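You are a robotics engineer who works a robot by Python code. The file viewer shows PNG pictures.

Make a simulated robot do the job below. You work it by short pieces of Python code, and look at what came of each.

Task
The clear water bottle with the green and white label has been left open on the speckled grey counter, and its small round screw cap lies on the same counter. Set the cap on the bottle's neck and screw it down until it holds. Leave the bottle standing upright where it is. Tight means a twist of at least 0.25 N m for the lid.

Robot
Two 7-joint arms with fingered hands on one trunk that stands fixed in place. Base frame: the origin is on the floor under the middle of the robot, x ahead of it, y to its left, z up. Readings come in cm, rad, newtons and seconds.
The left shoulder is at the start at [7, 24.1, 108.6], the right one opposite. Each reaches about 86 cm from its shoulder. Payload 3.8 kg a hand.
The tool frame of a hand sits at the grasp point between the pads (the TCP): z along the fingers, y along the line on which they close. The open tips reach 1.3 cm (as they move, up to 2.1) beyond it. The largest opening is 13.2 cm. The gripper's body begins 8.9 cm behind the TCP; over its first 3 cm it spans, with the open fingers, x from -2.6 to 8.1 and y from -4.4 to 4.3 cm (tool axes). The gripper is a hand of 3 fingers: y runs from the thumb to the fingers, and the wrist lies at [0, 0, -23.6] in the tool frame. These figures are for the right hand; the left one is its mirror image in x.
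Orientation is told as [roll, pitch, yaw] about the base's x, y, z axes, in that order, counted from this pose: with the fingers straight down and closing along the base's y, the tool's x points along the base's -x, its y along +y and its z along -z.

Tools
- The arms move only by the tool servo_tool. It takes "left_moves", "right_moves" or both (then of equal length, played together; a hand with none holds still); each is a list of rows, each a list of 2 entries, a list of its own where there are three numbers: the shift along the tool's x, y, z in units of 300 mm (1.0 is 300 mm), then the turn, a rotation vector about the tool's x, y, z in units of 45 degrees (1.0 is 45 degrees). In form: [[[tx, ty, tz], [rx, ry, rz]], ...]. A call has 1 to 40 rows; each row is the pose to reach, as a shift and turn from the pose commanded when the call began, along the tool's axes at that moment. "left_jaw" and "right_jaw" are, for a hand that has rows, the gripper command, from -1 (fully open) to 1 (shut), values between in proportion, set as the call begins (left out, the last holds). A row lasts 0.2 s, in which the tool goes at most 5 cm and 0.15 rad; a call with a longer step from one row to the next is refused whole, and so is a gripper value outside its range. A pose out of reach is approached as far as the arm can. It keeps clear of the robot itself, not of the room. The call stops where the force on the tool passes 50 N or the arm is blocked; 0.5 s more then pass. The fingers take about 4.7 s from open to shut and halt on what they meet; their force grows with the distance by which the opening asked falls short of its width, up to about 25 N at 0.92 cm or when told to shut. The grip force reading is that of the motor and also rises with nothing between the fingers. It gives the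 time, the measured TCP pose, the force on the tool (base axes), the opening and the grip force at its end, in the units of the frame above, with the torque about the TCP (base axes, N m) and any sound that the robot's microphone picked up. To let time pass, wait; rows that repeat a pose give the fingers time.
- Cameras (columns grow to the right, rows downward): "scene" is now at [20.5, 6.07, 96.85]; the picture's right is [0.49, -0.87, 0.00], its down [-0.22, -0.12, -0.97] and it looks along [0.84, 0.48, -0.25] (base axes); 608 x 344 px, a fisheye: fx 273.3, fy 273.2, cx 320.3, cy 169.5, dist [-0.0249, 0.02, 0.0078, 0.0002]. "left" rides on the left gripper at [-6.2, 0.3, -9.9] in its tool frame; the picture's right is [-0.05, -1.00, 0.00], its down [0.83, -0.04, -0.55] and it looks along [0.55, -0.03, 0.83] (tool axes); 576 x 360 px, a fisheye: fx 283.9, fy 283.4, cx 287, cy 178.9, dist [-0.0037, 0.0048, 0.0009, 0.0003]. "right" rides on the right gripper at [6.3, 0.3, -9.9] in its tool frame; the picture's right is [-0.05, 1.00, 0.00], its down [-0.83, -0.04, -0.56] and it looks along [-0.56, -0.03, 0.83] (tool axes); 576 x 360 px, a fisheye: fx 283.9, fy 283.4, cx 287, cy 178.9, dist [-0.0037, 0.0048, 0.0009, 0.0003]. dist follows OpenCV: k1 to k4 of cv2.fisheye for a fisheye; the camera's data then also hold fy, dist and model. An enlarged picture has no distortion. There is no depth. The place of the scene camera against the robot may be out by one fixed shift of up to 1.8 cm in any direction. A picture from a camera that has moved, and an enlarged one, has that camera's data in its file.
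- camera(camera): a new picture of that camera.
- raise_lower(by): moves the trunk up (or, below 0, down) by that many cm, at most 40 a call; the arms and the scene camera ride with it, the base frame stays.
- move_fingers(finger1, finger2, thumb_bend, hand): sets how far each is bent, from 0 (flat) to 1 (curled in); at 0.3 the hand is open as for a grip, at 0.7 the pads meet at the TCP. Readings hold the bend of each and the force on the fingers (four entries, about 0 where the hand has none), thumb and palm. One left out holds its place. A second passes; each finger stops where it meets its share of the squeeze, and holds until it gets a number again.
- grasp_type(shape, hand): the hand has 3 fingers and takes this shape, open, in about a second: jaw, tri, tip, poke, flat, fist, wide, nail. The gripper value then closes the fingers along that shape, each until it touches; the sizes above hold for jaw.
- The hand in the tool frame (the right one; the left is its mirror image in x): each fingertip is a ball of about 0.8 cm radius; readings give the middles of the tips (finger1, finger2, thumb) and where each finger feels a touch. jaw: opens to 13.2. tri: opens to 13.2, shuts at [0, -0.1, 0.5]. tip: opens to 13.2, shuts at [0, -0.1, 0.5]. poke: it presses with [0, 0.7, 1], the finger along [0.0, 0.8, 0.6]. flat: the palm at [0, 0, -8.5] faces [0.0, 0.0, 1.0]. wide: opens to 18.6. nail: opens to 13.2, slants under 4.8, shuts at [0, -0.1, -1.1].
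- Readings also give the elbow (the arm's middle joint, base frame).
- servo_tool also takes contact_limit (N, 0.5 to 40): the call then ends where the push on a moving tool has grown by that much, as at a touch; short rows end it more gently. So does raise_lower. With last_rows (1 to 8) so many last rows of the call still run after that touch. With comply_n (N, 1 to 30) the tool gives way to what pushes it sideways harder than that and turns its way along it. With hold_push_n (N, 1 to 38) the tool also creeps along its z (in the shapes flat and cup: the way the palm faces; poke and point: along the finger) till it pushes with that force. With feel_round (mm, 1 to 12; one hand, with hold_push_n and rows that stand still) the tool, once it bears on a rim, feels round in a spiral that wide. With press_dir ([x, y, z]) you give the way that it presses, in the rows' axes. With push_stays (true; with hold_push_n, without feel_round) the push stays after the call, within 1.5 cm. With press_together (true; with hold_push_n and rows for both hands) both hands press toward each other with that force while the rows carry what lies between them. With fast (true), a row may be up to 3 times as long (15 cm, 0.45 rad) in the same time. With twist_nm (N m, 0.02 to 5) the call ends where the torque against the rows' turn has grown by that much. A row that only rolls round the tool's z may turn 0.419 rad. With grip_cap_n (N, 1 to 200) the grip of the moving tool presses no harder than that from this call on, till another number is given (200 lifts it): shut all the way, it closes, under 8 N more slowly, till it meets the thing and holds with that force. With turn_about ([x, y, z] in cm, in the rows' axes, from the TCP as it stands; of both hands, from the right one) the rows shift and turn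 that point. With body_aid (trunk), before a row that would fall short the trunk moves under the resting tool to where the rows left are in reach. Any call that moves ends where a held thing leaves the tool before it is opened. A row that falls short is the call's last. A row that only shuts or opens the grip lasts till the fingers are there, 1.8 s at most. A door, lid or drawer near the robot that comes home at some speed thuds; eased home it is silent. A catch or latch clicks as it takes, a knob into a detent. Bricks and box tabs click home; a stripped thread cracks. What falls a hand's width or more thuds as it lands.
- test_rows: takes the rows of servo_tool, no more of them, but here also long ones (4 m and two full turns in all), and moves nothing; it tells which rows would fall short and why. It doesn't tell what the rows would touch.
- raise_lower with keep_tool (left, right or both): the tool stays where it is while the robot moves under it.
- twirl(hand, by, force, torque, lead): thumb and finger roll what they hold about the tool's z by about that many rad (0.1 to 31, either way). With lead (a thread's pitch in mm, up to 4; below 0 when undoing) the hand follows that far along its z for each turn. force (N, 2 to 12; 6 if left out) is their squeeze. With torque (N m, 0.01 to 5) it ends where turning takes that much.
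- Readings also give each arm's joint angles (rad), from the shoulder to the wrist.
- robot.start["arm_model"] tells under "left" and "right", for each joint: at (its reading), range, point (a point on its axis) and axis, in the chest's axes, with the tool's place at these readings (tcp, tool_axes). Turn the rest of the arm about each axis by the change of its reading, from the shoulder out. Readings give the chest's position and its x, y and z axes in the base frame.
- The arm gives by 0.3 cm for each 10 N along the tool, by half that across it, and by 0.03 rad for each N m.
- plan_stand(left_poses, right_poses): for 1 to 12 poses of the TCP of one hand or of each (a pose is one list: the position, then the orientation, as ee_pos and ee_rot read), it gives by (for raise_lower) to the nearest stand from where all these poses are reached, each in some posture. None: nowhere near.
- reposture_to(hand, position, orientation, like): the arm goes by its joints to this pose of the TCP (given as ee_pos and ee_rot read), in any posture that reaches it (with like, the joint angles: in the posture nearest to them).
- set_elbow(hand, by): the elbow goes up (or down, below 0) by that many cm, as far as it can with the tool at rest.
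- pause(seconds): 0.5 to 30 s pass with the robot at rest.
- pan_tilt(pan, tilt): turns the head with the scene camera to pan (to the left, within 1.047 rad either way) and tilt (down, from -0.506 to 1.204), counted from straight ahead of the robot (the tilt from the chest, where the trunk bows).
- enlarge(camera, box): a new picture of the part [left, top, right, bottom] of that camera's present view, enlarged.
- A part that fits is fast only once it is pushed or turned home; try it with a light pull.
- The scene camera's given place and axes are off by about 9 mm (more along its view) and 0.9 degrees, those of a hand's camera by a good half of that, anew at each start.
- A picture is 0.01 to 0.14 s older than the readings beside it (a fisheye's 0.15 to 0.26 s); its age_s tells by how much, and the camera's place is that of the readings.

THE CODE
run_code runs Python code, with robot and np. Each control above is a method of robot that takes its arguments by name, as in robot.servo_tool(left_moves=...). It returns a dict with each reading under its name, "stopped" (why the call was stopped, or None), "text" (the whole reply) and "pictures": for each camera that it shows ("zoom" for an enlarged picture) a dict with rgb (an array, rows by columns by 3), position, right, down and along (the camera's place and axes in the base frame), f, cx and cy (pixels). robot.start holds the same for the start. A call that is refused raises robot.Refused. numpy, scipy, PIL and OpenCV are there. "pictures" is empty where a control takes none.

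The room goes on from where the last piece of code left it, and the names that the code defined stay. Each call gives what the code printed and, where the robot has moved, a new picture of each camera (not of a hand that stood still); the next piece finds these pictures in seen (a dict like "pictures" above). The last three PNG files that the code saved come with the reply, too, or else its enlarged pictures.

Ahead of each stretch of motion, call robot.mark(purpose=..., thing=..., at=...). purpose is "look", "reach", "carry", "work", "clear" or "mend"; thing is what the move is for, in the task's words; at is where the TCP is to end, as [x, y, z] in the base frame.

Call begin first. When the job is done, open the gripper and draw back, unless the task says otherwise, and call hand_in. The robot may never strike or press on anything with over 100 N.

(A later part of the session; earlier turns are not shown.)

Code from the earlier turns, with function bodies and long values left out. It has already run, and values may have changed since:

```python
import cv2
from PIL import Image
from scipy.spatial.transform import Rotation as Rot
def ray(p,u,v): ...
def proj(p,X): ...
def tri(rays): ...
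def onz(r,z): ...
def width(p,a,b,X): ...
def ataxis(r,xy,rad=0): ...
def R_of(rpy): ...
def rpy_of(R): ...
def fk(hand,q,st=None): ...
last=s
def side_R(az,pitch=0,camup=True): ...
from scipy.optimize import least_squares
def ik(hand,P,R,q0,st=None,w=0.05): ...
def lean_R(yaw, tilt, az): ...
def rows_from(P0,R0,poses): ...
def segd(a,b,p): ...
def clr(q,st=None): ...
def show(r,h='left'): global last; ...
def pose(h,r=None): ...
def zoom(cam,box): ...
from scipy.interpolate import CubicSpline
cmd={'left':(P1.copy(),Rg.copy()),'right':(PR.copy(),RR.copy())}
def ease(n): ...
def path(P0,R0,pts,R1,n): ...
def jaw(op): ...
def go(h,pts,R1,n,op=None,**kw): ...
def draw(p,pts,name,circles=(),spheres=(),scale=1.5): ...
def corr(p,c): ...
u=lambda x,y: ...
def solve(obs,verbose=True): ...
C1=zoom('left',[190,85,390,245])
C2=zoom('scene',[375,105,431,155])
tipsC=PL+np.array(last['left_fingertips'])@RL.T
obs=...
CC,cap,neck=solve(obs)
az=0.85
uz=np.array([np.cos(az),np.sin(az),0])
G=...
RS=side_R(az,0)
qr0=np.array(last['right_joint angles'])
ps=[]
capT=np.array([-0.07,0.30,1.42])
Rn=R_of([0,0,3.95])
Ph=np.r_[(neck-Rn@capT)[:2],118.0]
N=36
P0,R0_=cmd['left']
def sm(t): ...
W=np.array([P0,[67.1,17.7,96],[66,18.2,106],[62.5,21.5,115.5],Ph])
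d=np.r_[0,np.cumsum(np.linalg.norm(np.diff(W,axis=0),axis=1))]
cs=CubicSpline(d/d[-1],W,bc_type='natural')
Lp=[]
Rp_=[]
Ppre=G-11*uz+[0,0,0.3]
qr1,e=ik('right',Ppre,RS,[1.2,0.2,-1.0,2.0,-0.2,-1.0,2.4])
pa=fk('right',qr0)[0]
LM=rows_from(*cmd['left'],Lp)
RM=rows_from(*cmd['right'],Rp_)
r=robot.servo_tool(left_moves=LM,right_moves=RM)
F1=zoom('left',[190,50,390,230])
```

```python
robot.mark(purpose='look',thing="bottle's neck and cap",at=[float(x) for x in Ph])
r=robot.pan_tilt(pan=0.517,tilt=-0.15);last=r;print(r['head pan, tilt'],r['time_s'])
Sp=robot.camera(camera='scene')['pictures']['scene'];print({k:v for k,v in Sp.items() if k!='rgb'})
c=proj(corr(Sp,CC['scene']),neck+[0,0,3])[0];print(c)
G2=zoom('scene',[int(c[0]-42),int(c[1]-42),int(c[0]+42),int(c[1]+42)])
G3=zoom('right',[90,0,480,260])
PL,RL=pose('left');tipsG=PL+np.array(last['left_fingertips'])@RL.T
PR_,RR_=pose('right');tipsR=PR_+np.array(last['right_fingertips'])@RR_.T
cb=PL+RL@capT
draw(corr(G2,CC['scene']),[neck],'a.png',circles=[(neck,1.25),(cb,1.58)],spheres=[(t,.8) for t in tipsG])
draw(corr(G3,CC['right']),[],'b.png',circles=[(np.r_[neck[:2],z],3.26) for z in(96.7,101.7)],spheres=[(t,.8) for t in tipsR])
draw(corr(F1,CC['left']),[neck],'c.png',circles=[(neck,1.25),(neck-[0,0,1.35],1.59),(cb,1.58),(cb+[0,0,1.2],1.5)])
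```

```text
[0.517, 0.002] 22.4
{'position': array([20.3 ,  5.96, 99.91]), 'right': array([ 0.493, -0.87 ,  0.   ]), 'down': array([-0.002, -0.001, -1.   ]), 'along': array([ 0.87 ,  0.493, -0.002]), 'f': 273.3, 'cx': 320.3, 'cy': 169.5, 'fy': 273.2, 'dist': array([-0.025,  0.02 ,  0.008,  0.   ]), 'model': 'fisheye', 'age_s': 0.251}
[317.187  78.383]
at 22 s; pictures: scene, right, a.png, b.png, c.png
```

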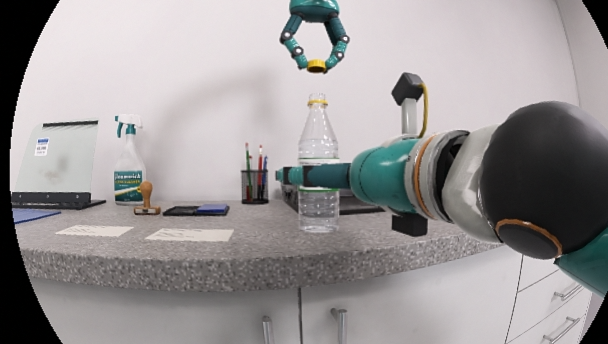

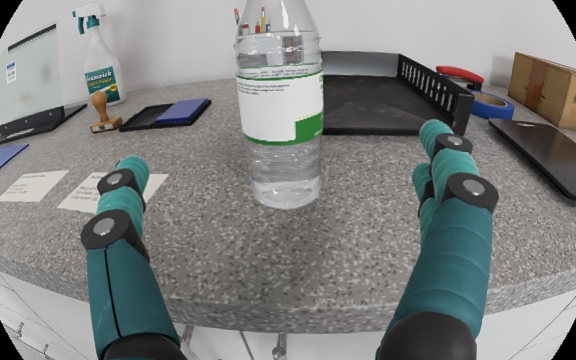

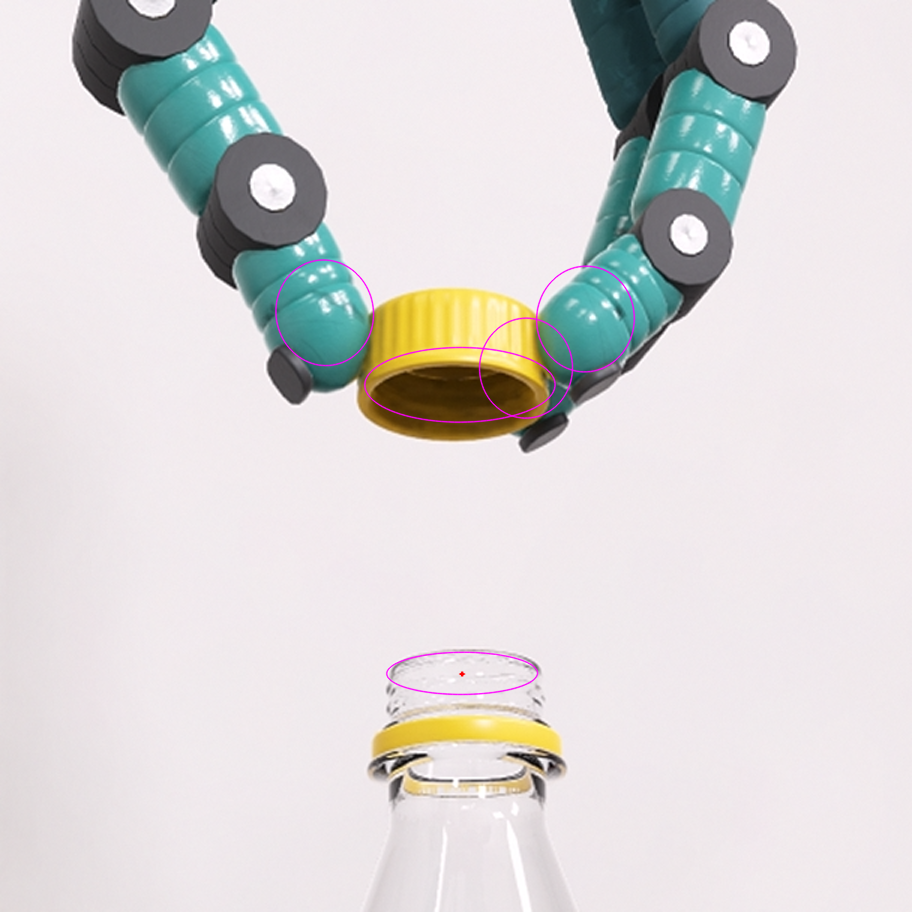

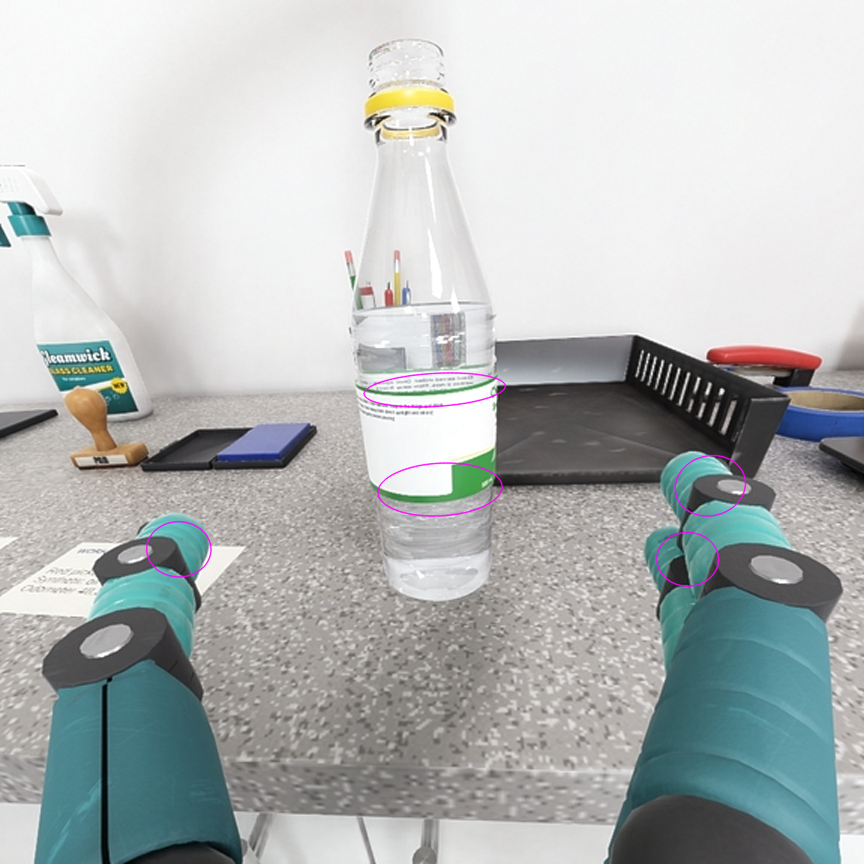

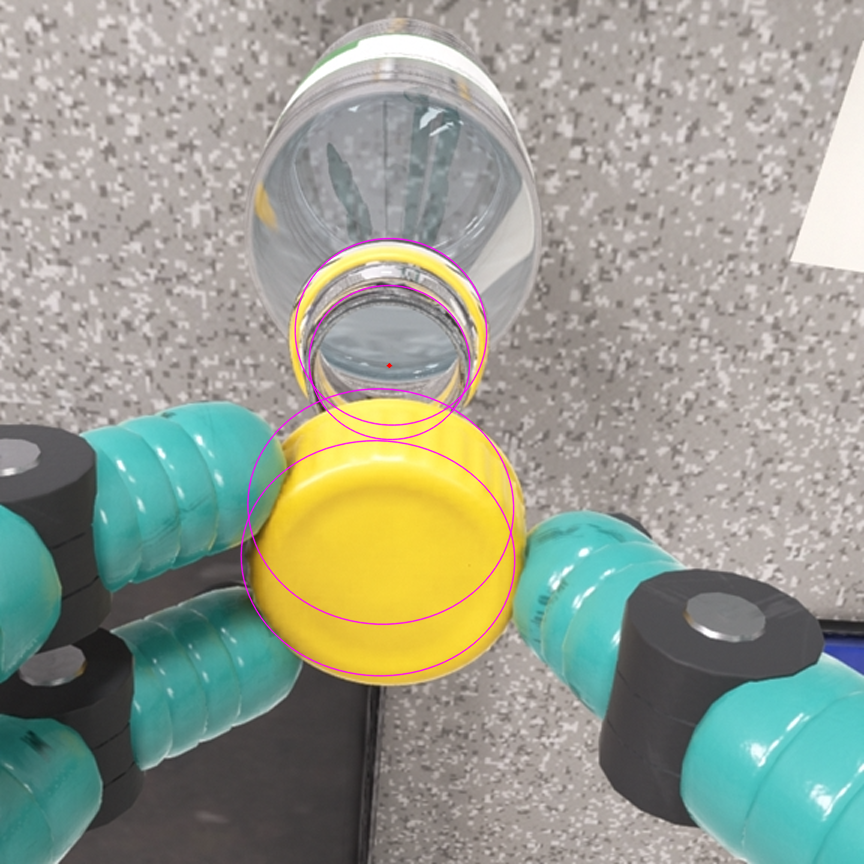

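```python
Gg=np.r_[neck[:2],99.4]-0.1*RS[:,1]-0.1*RS[:,2]
robot.mark(purpose='reach',thing='water bottle',at=[float(x) for x in Gg])
r=go('right',[Gg],RS,10,op=8.4)
H3=zoom('right',[120,40,450,300])
PR_,RR_=pose('right');tipsR=PR_+np.array(last['right_fingertips'])@RR_.T
H1=zoom('left',[200,0,360,160])
draw(corr(H3,CC['right']),[],'b.png',circles=[(np.r_[neck[:2],z],3.26) for z in(96.9,101.9)],spheres=[(t,.8) for t in tipsR])
draw(corr(H1,CC['left']),[neck],'c.png',circles=[(neck,1.25),(np.r_[neck[:2],99.4],3.26)],spheres=[(t,.8) for t in tipsR])
```

```text
t 24.9 stopped None
   right_ee_pos [56.83, 28.33, 99.62]
   right_ee_rot [3.025, 1.569, 0.732]
   right_wrist_force [0.2, 0.5, 0.5]
   right_moment [0.02, -0.02, -0.02]
   right_opening 8.39
   right_finger_force 0.1
   right_shape jaw
   right_bend [0.44, 0.44, 0.45]
   right_finger forces [0.1, 0.1, 0.0, 0.0, 0.0, 0.0]
   right_fingertips [[1.19, 5.0, 0.58], [-1.22, 5.02, 0.62], [0.03, -5.08, 0.36]]
   right_joint angles [1.403, 0.119, -0.887, 1.527, -0.194, -0.635, 2.525]
   right_elbow [33.91, -17.27, 90.92]
   right joints allow a turn about the tool's z of [1.571, -6.283]
   chest position [3.5, 0.08, 109.43]
at 25 s; pictures: scene, right, b.png, c.png
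```

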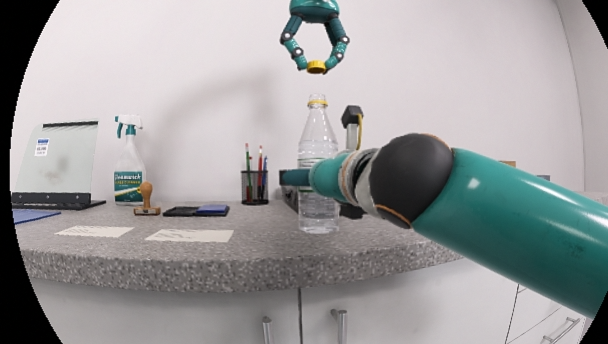

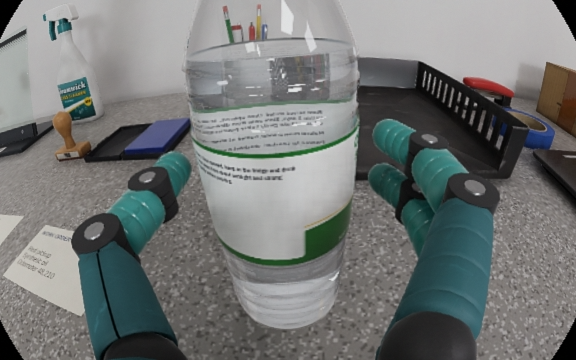

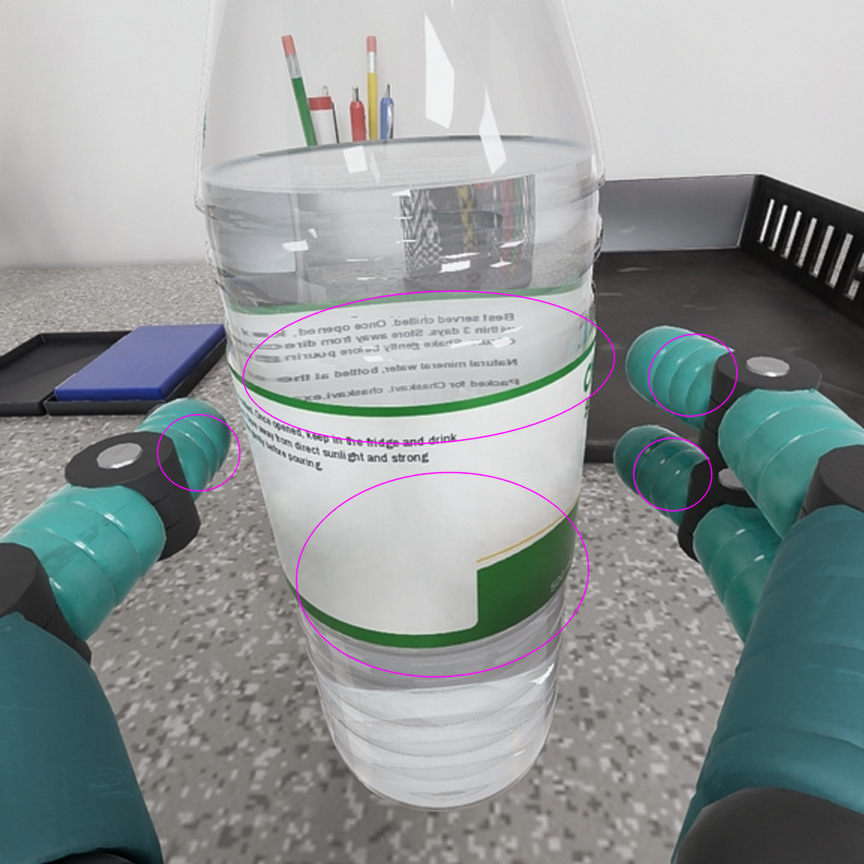

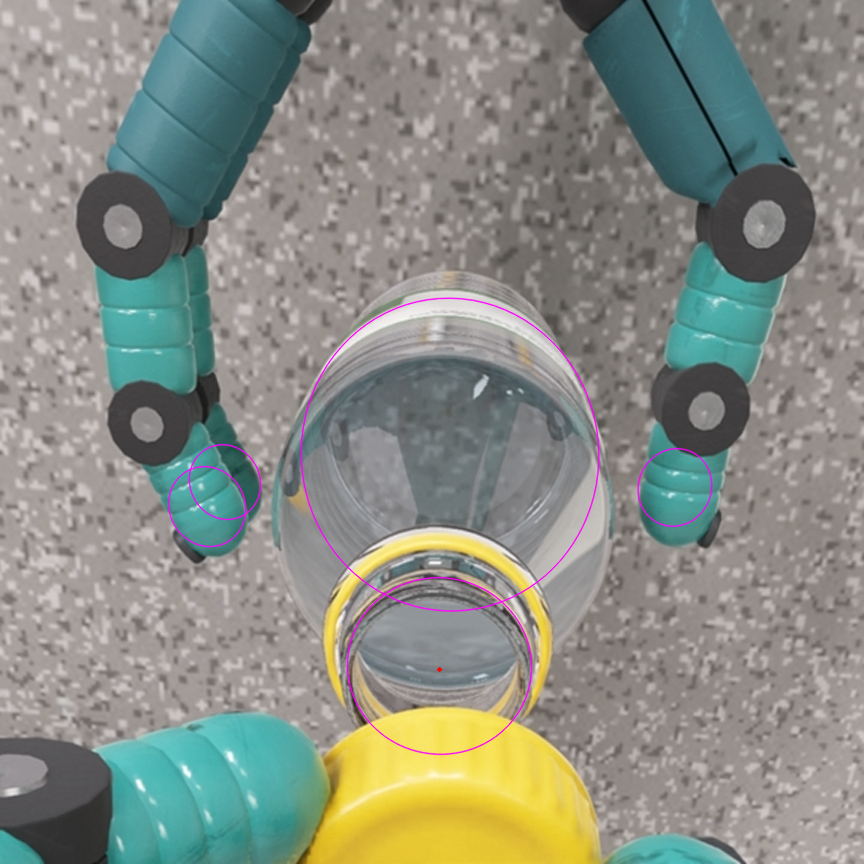

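```python
P0,_=cmd['right']
r=go('right',[P0-0.3*RS[:,2]-0.06*RS[:,1]],RS,7,op=0,grip_cap_n=18)
print(r['left_ee_pos'],r['left_ee_rot'],r['left_finger forces'])
I1=zoom('left',[220,70,340,210])
I2=zoom('scene',[289,52,345,112])
PL,RL=pose('left');cb=PL+RL@capT
draw(corr(I2,CC['scene']),[neck],'a.png',circles=[(neck,1.25),(cb,1.58)])
draw(corr(I1,CC['left']),[neck],'c.png',circles=[(neck,1.25),(neck-[0,0,1.35],1.59),(cb,1.58)])
stI=last
```

```text
t 27.9 stopped None
   right_ee_pos [56.49, 28.31, 99.51]
   right_ee_rot [2.787, 1.565, 0.496]
   right_wrist_force [0.9, 1.6, 3.4]
   right_moment [0.01, 0.01, -0.02]
   right_opening 5.29
   right_finger_force 18.4
   right_shape jaw
   right_bend [0.55, 0.55, 0.53]
   right_finger forces [8.7, 8.7, 0.0, 0.0, 16.6, 0.0]
   right_fingertips [[1.23, 3.42, 0.49], [-1.26, 3.44, 0.51], [0.03, -3.58, 0.37]]
   right_touch [[1.29, 2.79, 0.29], [-1.2, 2.8, 0.42], [0.0, -3.06, -0.17]]
   right_joint angles [1.395, 0.12, -0.887, 1.543, -0.195, -0.641, 2.522]
   right_elbow [34.05, -17.07, 91.02]
   right joints allow a turn about the tool's z of [1.571, -6.283]
   chest position [3.48, 0.09, 109.45]
[56.57, 28.7, 118.07] [0.0, -0.002, -2.337] [5.0, 3.5, 0.0, 0.1, 7.7, 0.1]
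at 28 s; pictures: scene, right, a.png, c.png
```

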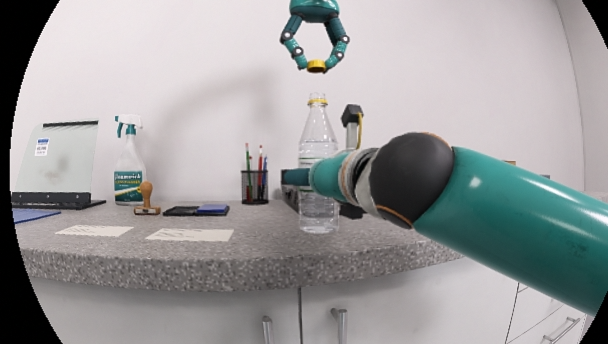

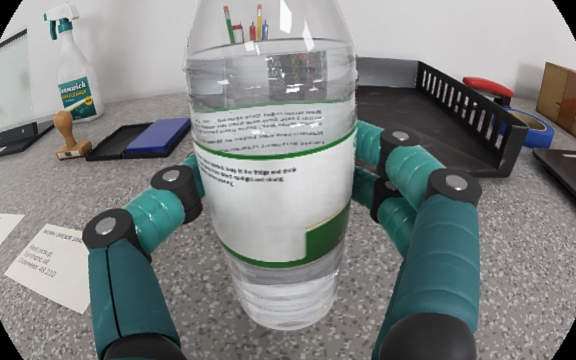

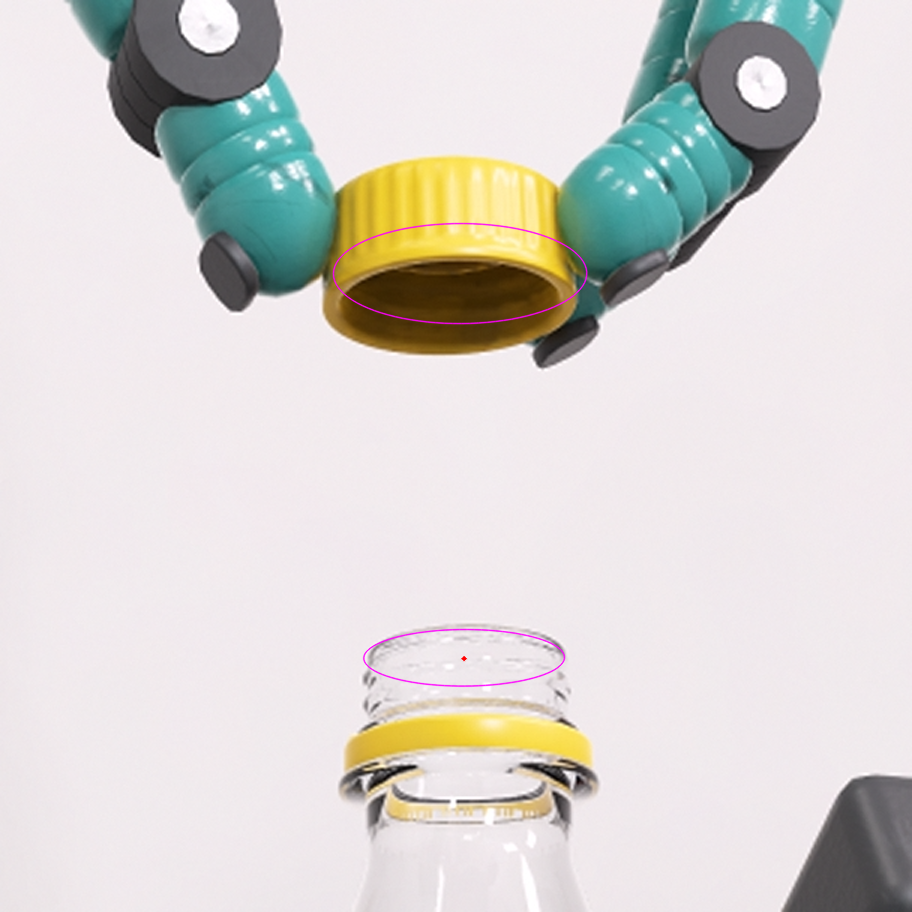

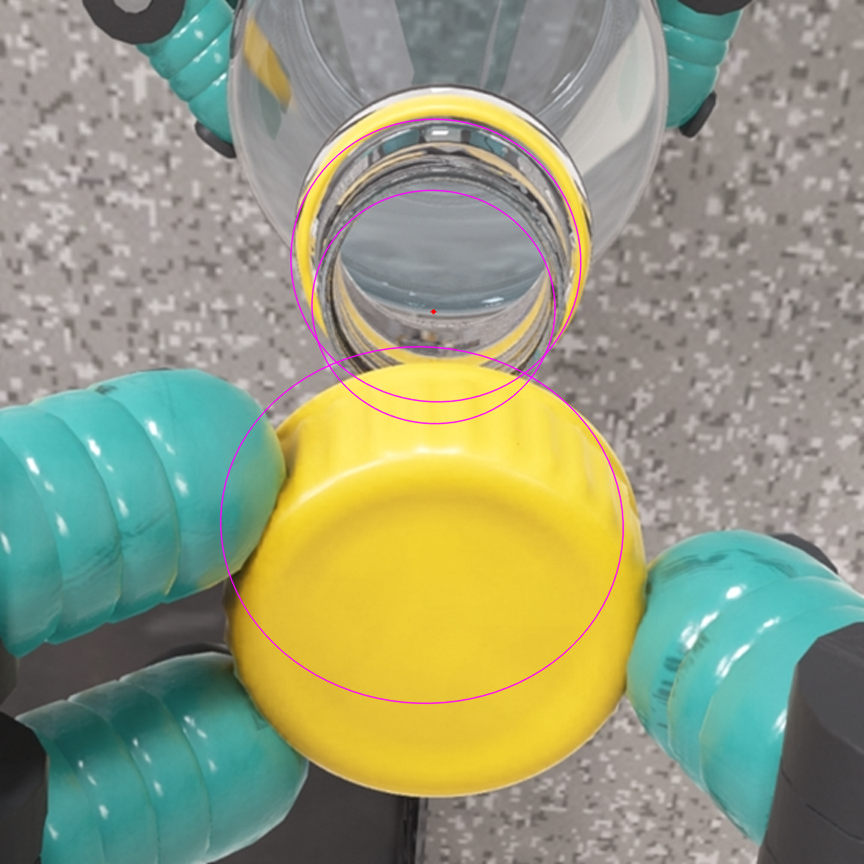

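```python
def ymask(p):
    a=p['rgb'].astype(float);sat=(np.minimum(a[...,0],a[...,1]*1.25)-a[...,2])/(a[...,0]+10)
    return ((sat>0.3)&(a[...,0]>a[...,1])).astype(np.uint8)
def contour(p,regions,scale=1.5):
    cs,_=cv2.findContours(ymask(p),cv2.RETR_EXTERNAL,cv2.CHAIN_APPROX_NONE)
    pts=np.vstack([c[:,0] for c in cs if len(c)>60]).astype(float);q=pts*scale;k=np.zeros(len(pts),bool)
    for l,t,r_,b in regions:k|=(q[:,0]>l)&(q[:,0]<r_)&(q[:,1]>t)&(q[:,1]<b)
    return pts[k]
ang=np.linspace(0,2*np.pi,120,endpoint=False)
def circ(c,n,r):
    e1=np.cross(n,[0,1,0.]);e1/=np.linalg.norm(e1);e2=np.cross(n,e1);return c+r*(np.outer(np.cos(ang),e1)+np.outer(np.sin(ang),e2))
def hull(p,c,n,prof): return cv2.convexHull(proj(p,np.vstack([circ(c+h*n,n,r) for h,r in prof])).astype(np.float32))
def sd(h,pts): return np.array([cv2.pointPolygonTest(h,(float(a),float(b)),True) for a,b in pts])
def capprof(k): return [(0,1.55*k),(0.05,1.59*k),(0.15,1.59*k),(1.08*k,1.57*k),(1.22*k,1.52*k),(1.30*k,1.40*k)]
SI=corr(I2,CC['scene']);LI=corr(I1,CC['left'])
cs_=contour(I2,[(345,140,550,200),(315,285,585,370)]);cl_=contour(I1,[(215,600,640,810),(560,400,650,530),(280,385,330,440)])
c0,e=tri([ray(SI,*u(450,300)),ray(LI,*u(437,541))]);n0,e2=tri([ray(SI,*u(466,653)),ray(LI,*u(442,286))]);print(c0,e,n0,e2)
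def f(x):
    n=np.r_[x[3:5],1];n/=np.linalg.norm(n)
    return np.r_[sd(hull(SI,x[:3]+x[6]*SI['right'],n,capprof(x[5])),cs_),0.5*sd(hull(LI,x[:3],n,capprof(x[5])),cl_)]
r_=least_squares(f,np.r_[c0,0,0,1,0],loss='soft_l1',diff_step=None,jac=lambda x:np.stack([(f(x+1e-3*e)-f(x-1e-3*e))/2e-3 for e in np.eye(7)],1));x=r_.x;print(x,np.std(r_.fun))
n=np.r_[x[3:5],1];n/=np.linalg.norm(n);print('cap in tool',RL.T@(x[:3]-PL),RL.T@n)
for p,nm,off,pts in((SI,'a.png',x[6]*SI['right'],cs_),(LI,'c.png',0,cl_)):
    im=p['rgb'].copy();cv2.polylines(im,[np.round(hull(p,x[:3]+off,n,capprof(x[5]))*16).astype(np.int32)],True,(255,0,255),1,cv2.LINE_AA,4)
    for a,b in pts[::6].astype(int): im[b,a]=(0,0,255)
    Image.fromarray(im).resize((int(im.shape[1]*1.5),)*2).save(nm)
capfit=x.copy()
```

```text
[ 56.776  28.631 116.394] [0.01976204125696098, 0.01976204125695999] [ 56.473  28.251 111.84 ] [0.01725831253450623, 0.01725831253451526]
[ 56.858  28.734 116.315  -0.037   0.003   1.024   0.069] 1.1789155061961767
cap in tool [0.227 0.184 1.755] [-0.025 -0.029 -0.999]
at 28 s; pictures: a.png, c.png
```

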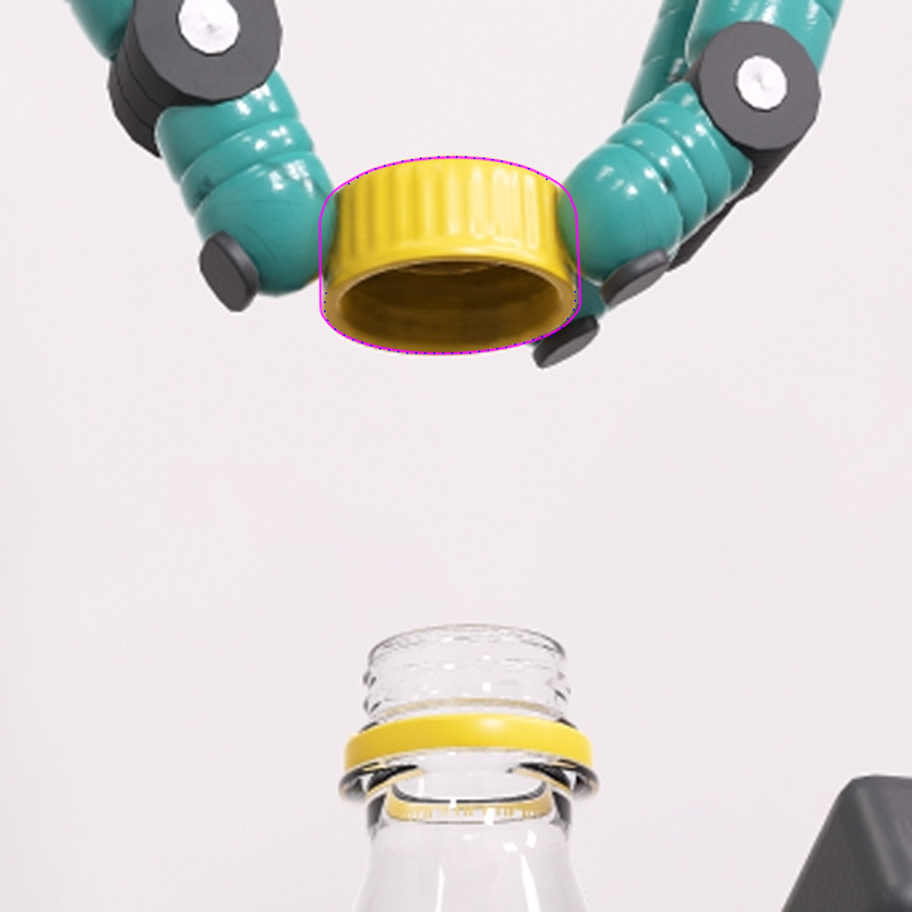

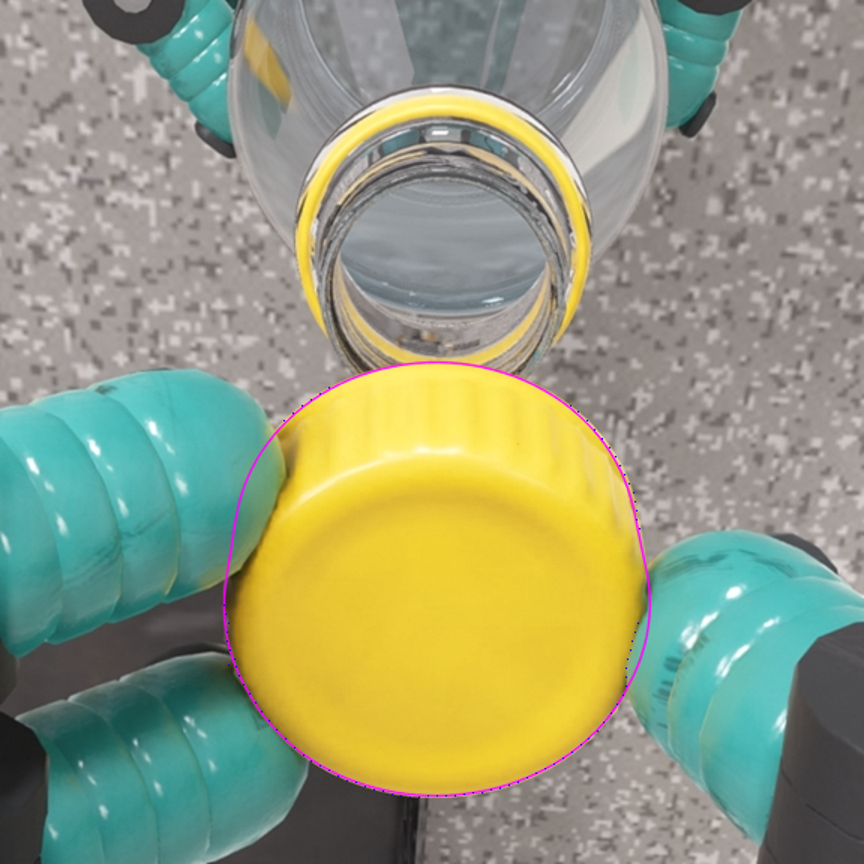

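```python
import time
P0,_=cmd['left'];Pn=P0+[-0.27,-0.35,-4.0]
robot.mark(purpose='carry',thing='screw cap',at=[float(Pn[0]),float(Pn[1]),112.8])
r=go('left',[Pn],Rn,6)
time.sleep(0.7)
J1=zoom('left',[220,70,340,210]);J2=zoom('scene',[295,68,339,112])
Image.fromarray(J1['rgb']).resize((864,864),Image.BICUBIC).save('c.png');Image.fromarray(J2['rgb']).resize((912,912),Image.BICUBIC).save('a.png')
```

```text
t 29.6 stopped None
   left_ee_pos [56.19, 28.37, 114.13]
   left_ee_rot [0.0, 0.0, -2.337]
   left_wrist_force [-0.5, -0.1, -0.5]
   left_moment [0.0, 0.05, -0.02]
   left_opening 2.56
   left_finger_force 8.2
   left_shape jaw
   left_bend [0.63, 0.64, 0.63]
   left_finger forces [4.9, 3.6, 0.1, 0.0, 7.7, 0.0]
   left_fingertips [[-1.21, 2.09, 0.51], [1.21, 1.9, 0.48], [0.01, -2.06, 0.4]]
   left_touch [[-0.88, 1.5, 0.46], [0.83, 1.44, 0.3], [-0.11, -1.45, 0.38]]
   left_joint angles [2.752, 1.117, -2.14, 1.136, -0.867, 1.712, 2.773]
   left_elbow [28.46, 37.91, 131.88]
   left joints allow a turn about the tool's z of [5.934, -0.349]
   chest position [3.48, 0.09, 109.44]
at 30 s; pictures: scene, right, left, c.png, a.png
```

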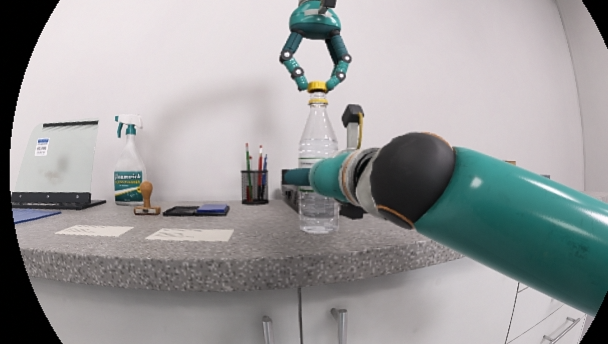

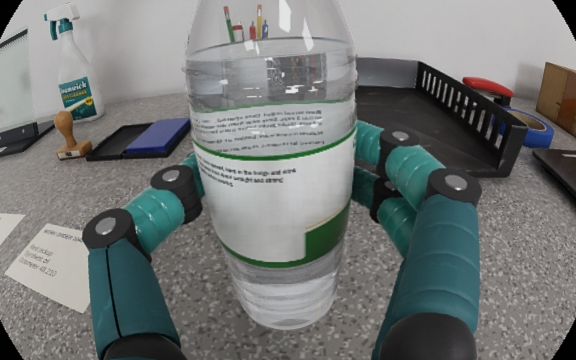

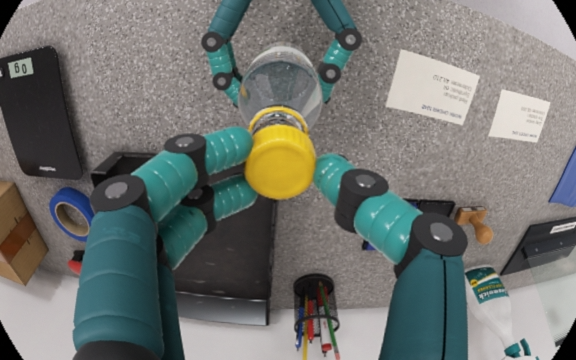

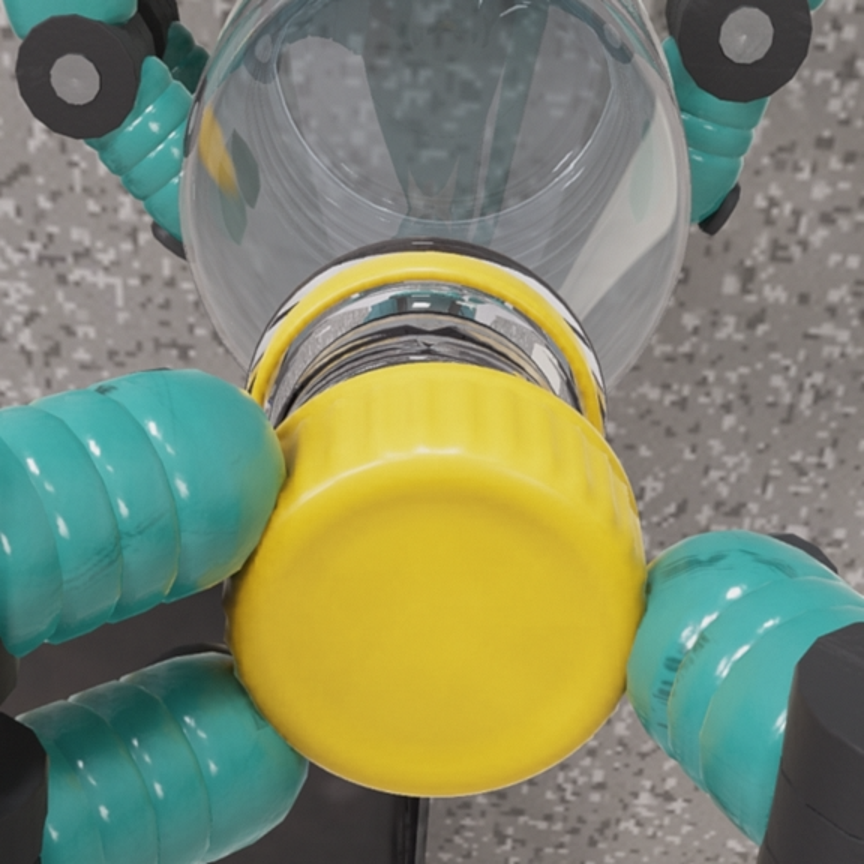

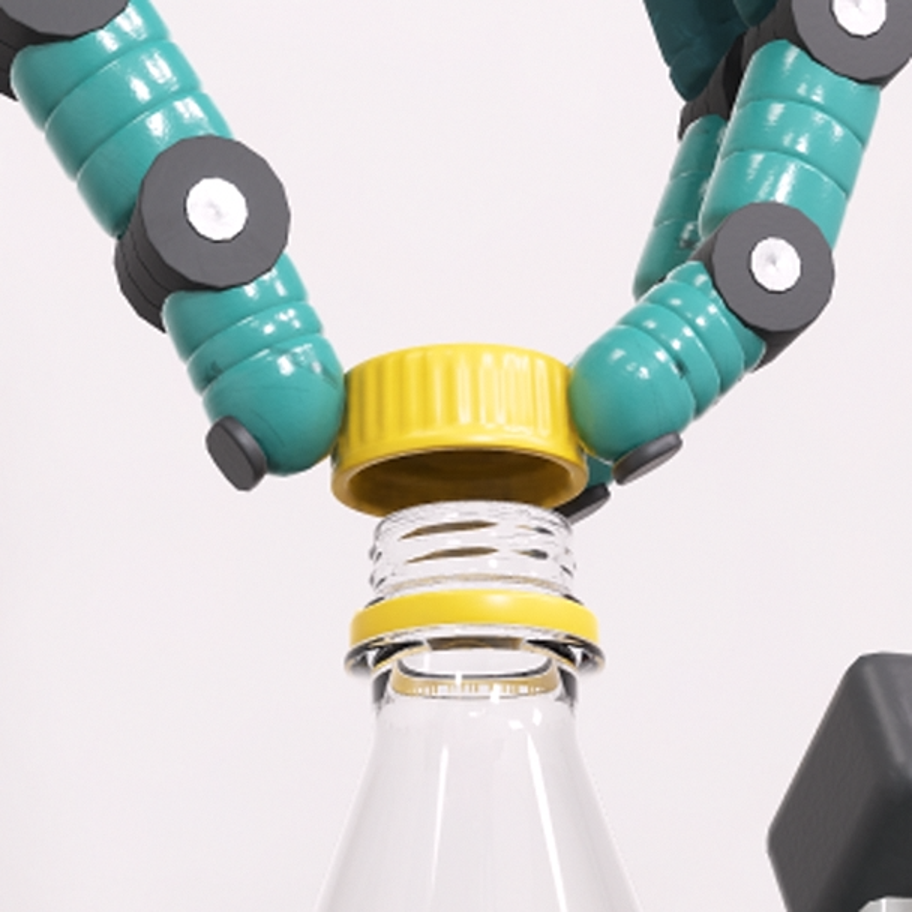

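```python
SJ=corr(J2,CC['scene']);LJ=corr(J1,CC['left']);ez=np.array([0,0,1.])
def fitc(sl,sr,st,lt):
    def f(x):
        a=(proj(SJ,circ(x[:3],ez,x[3]))+.5)*1.5-.5;b=(proj(LJ,circ(x[:3],ez,x[3]))+.5)*1.5-.5
        return [a[:,0].min()-sl,a[:,0].max()-sr,a[:,1].min()-st,b[:,1].min()-lt]
    x=least_squares(f,[56.5,28.2,112,1.6]).x;b=(proj(LJ,circ(x[:3],ez,x[3]))+.5)*1.5-.5
    print(x,b[:,0].min(),b[:,0].max());return x
a=fitc(331,588,439,362);b=fitc(350,600,619,252);print(b-a)
draw(LJ,[],'c.png',circles=[(a[:3],a[3]),(b[:3],b[3])])
```

```text
[ 56.458  28.297 112.501   1.591] 223.96952523673497 620.2555083665311
[ 56.456  28.09  110.337   1.544] 242.75083765867868 582.9089157453786
[-0.002 -0.207 -2.164 -0.047]
at 30 s; pictures: c.png
```

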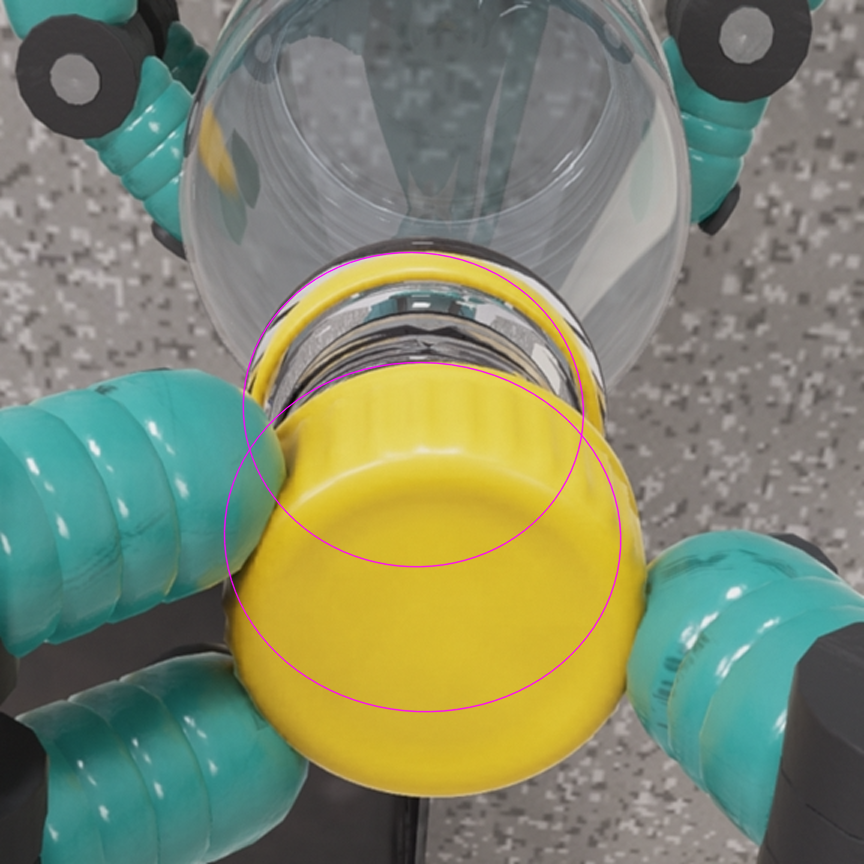

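```python
P0,_=cmd['left'];Pa=P0+[0.02,-0.17,0]
ps=[(P0+[0.015,-0.12,-0.12],Rn)]+[(Pa+[0,0,-d],Rn) for d in np.arange(0.25,1.8,0.12)]
r=robot.servo_tool(left_moves=rows_from(P0,Rn,ps),contact_limit=3.0);show(r)
print(r['right_wrist_force'],r['right_moment'],Pa)
time.sleep(0.7)
def look():
    global K1,K2
    K1=zoom('left',[220,70,340,210]);K2=zoom('scene',[295,68,339,112])
    Image.fromarray(K1['rgb']).resize((864,864),Image.BICUBIC).save('c.png');Image.fromarray(K2['rgb']).resize((912,912),Image.BICUBIC).save('a.png')
look()
```

```text
t 32.5 stopped stopped in row 12 (left hand): the force on the tool changed by as much as was asked; the commanded pose now lies on the row's line, as far along as the tool got
   left_ee_pos [56.23, 28.13, 113.05]
   left_ee_rot [0.001, 0.0, -2.337]
   left_wrist_force [-0.1, 1.3, 1.1]
   left_moment [-0.01, 0.01, -0.01]
   left_opening 2.38
   left_finger_force 11.7
   left_shape jaw
   left_bend [0.63, 0.64, 0.63]
   left_finger forces [6.4, 5.3, 0.1, 0.1, 11.1, 0.0]
   left_fingertips [[-1.21, 2.09, 0.51], [1.22, 1.83, 0.36], [0.01, -2.06, 0.4]]
   left_touch [[-0.86, 1.47, 0.47], [0.86, 1.44, 0.39], [-0.1, -1.46, 0.3]]
   left_joint angles [2.742, 1.127, -2.14, 1.175, -0.873, 1.681, 2.791]
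   left_elbow [28.55, 37.9, 131.48]
   left joints allow a turn about the tool's z of [5.934, -0.349]
   chest position [3.47, 0.08, 109.44]
   stopped in row 12 (left hand) the force on the tool changed by as much as was asked; the commanded pose now lies on the row's line, as far along as the tool got
[0.8, 1.1, 0.3] [-0.01, 0.01, 0.0] [ 56.292  28.142 114.   ]
at 32 s; pictures: scene, right, left, c.png, a.png
```

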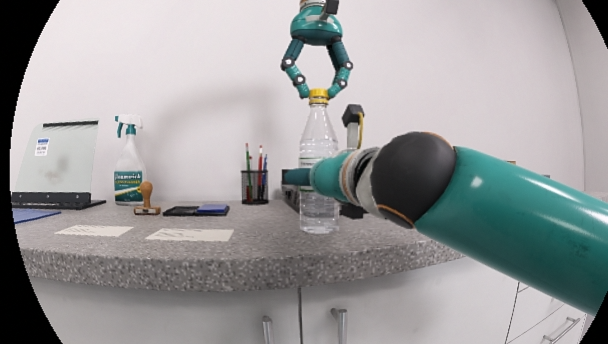

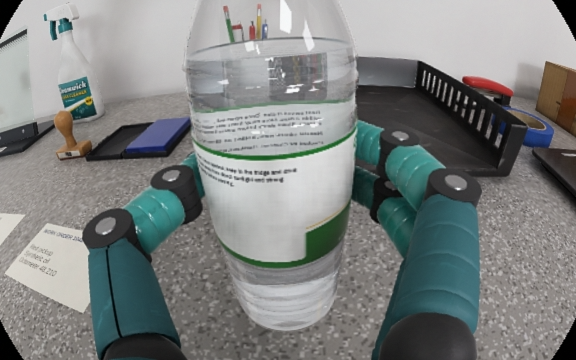

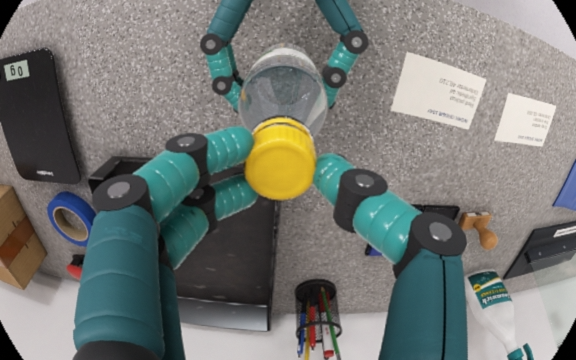

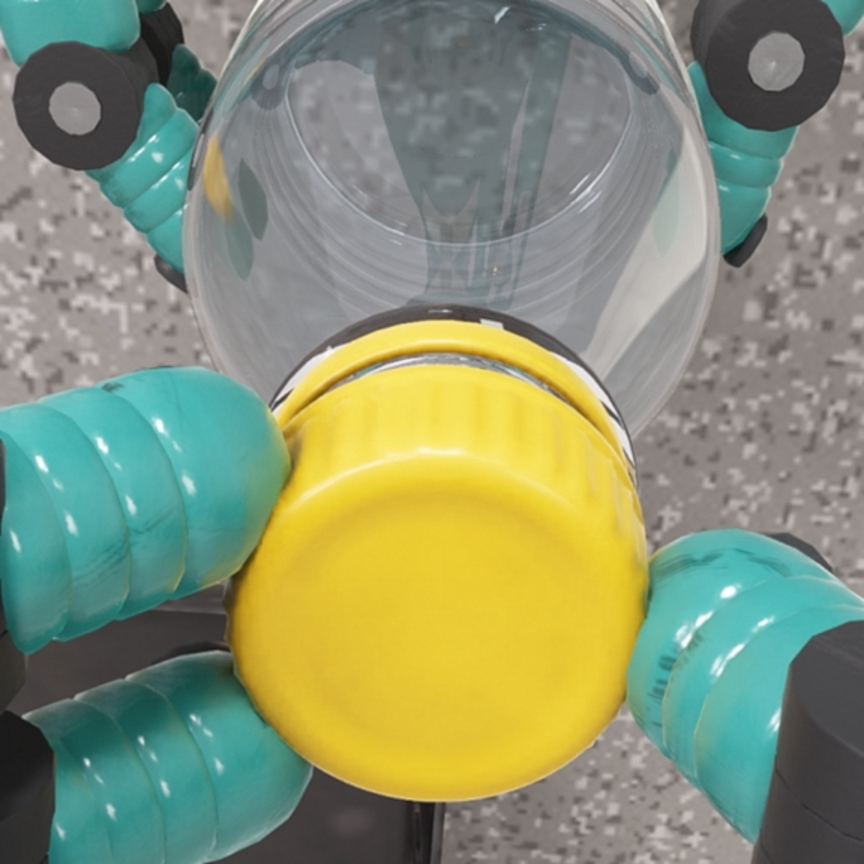

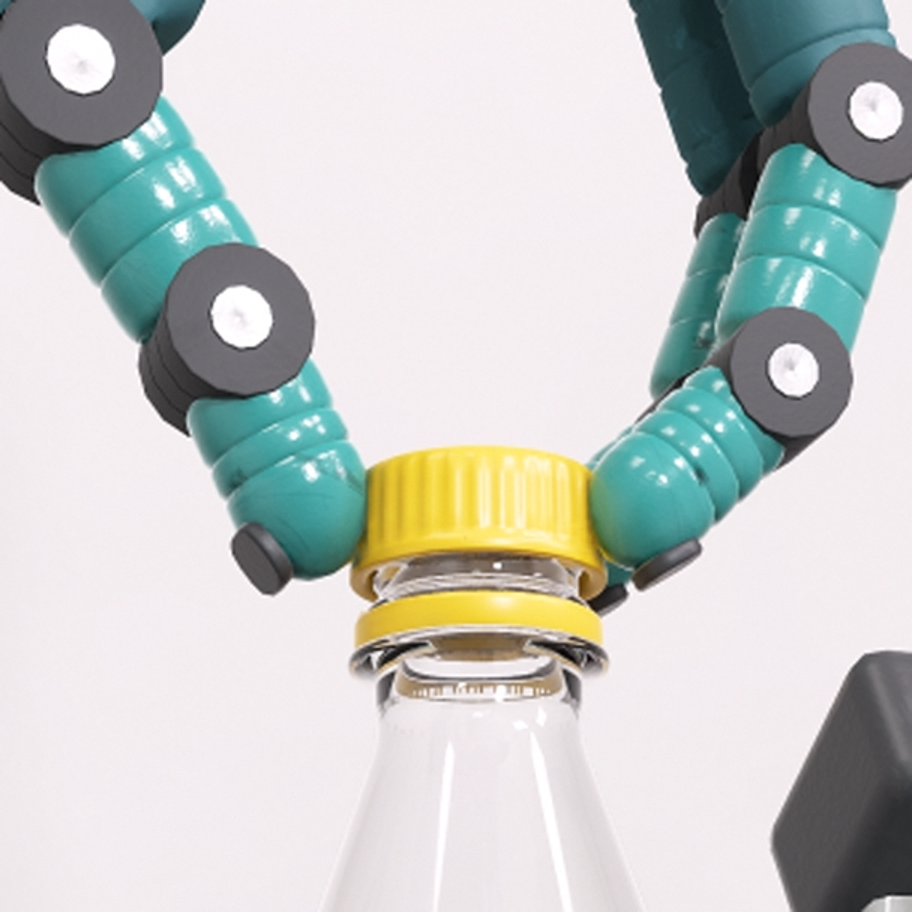

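```python
robot.mark(purpose='work',thing='screw cap',at=[56.5,27.8,112.7])
def turn(total,n,tw,about=(-0.1,0.2,0),**kw):
    rows=[[[0,0,0],[0,0,float(total*(i+1)/n/(np.pi/4))]] for i in range(n)]
    r=robot.servo_tool(left_moves=rows,hold_push_n=4,twist_nm=tw,turn_about=list(about),**kw);show(r)
    print('right',r['right_wrist_force'],r['right_moment'],r['right_finger forces']);return r
r=turn(3.1,22,0.38,grip_cap_n=20)
time.sleep(0.5);look()
```

```text
t 37.3 stopped None
   left_ee_pos [56.44, 27.74, 112.67]
   left_ee_rot [0.006, 0.005, 0.852]
   left_wrist_force [-2.1, 0.4, 2.8]
   left_moment [0.04, 0.07, 0.03]
   left_opening 2.28
   left_finger_force 20.5
   left_shape jaw
   left_bend [0.63, 0.64, 0.63]
   left_finger forces [11.2, 11.0, 0.0, 0.0, 18.4, 0.1]
   left_fingertips [[-1.21, 2.09, 0.51], [1.19, 1.81, 0.51], [-0.06, -2.0, 0.39]]
   left_touch [[-0.91, 1.55, 0.42], [0.79, 1.43, 0.54], [-0.04, -1.39, 0.36]]
   left_joint angles [2.466, 1.176, -1.62, 1.173, -1.143, 1.864, -0.183]
   left_elbow [31.1, 40.04, 126.68]
   left joints allow a turn about the tool's z of [2.793, -3.316]
   chest position [3.46, 0.08, 109.44]
right [2.9, 0.8, 1.0] [0.01, 0.05, -0.02] [9.0, 9.1, 0.0, 0.0, 16.1, 0.0]
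at 37 s; pictures: scene, right, left, c.png, a.png
```

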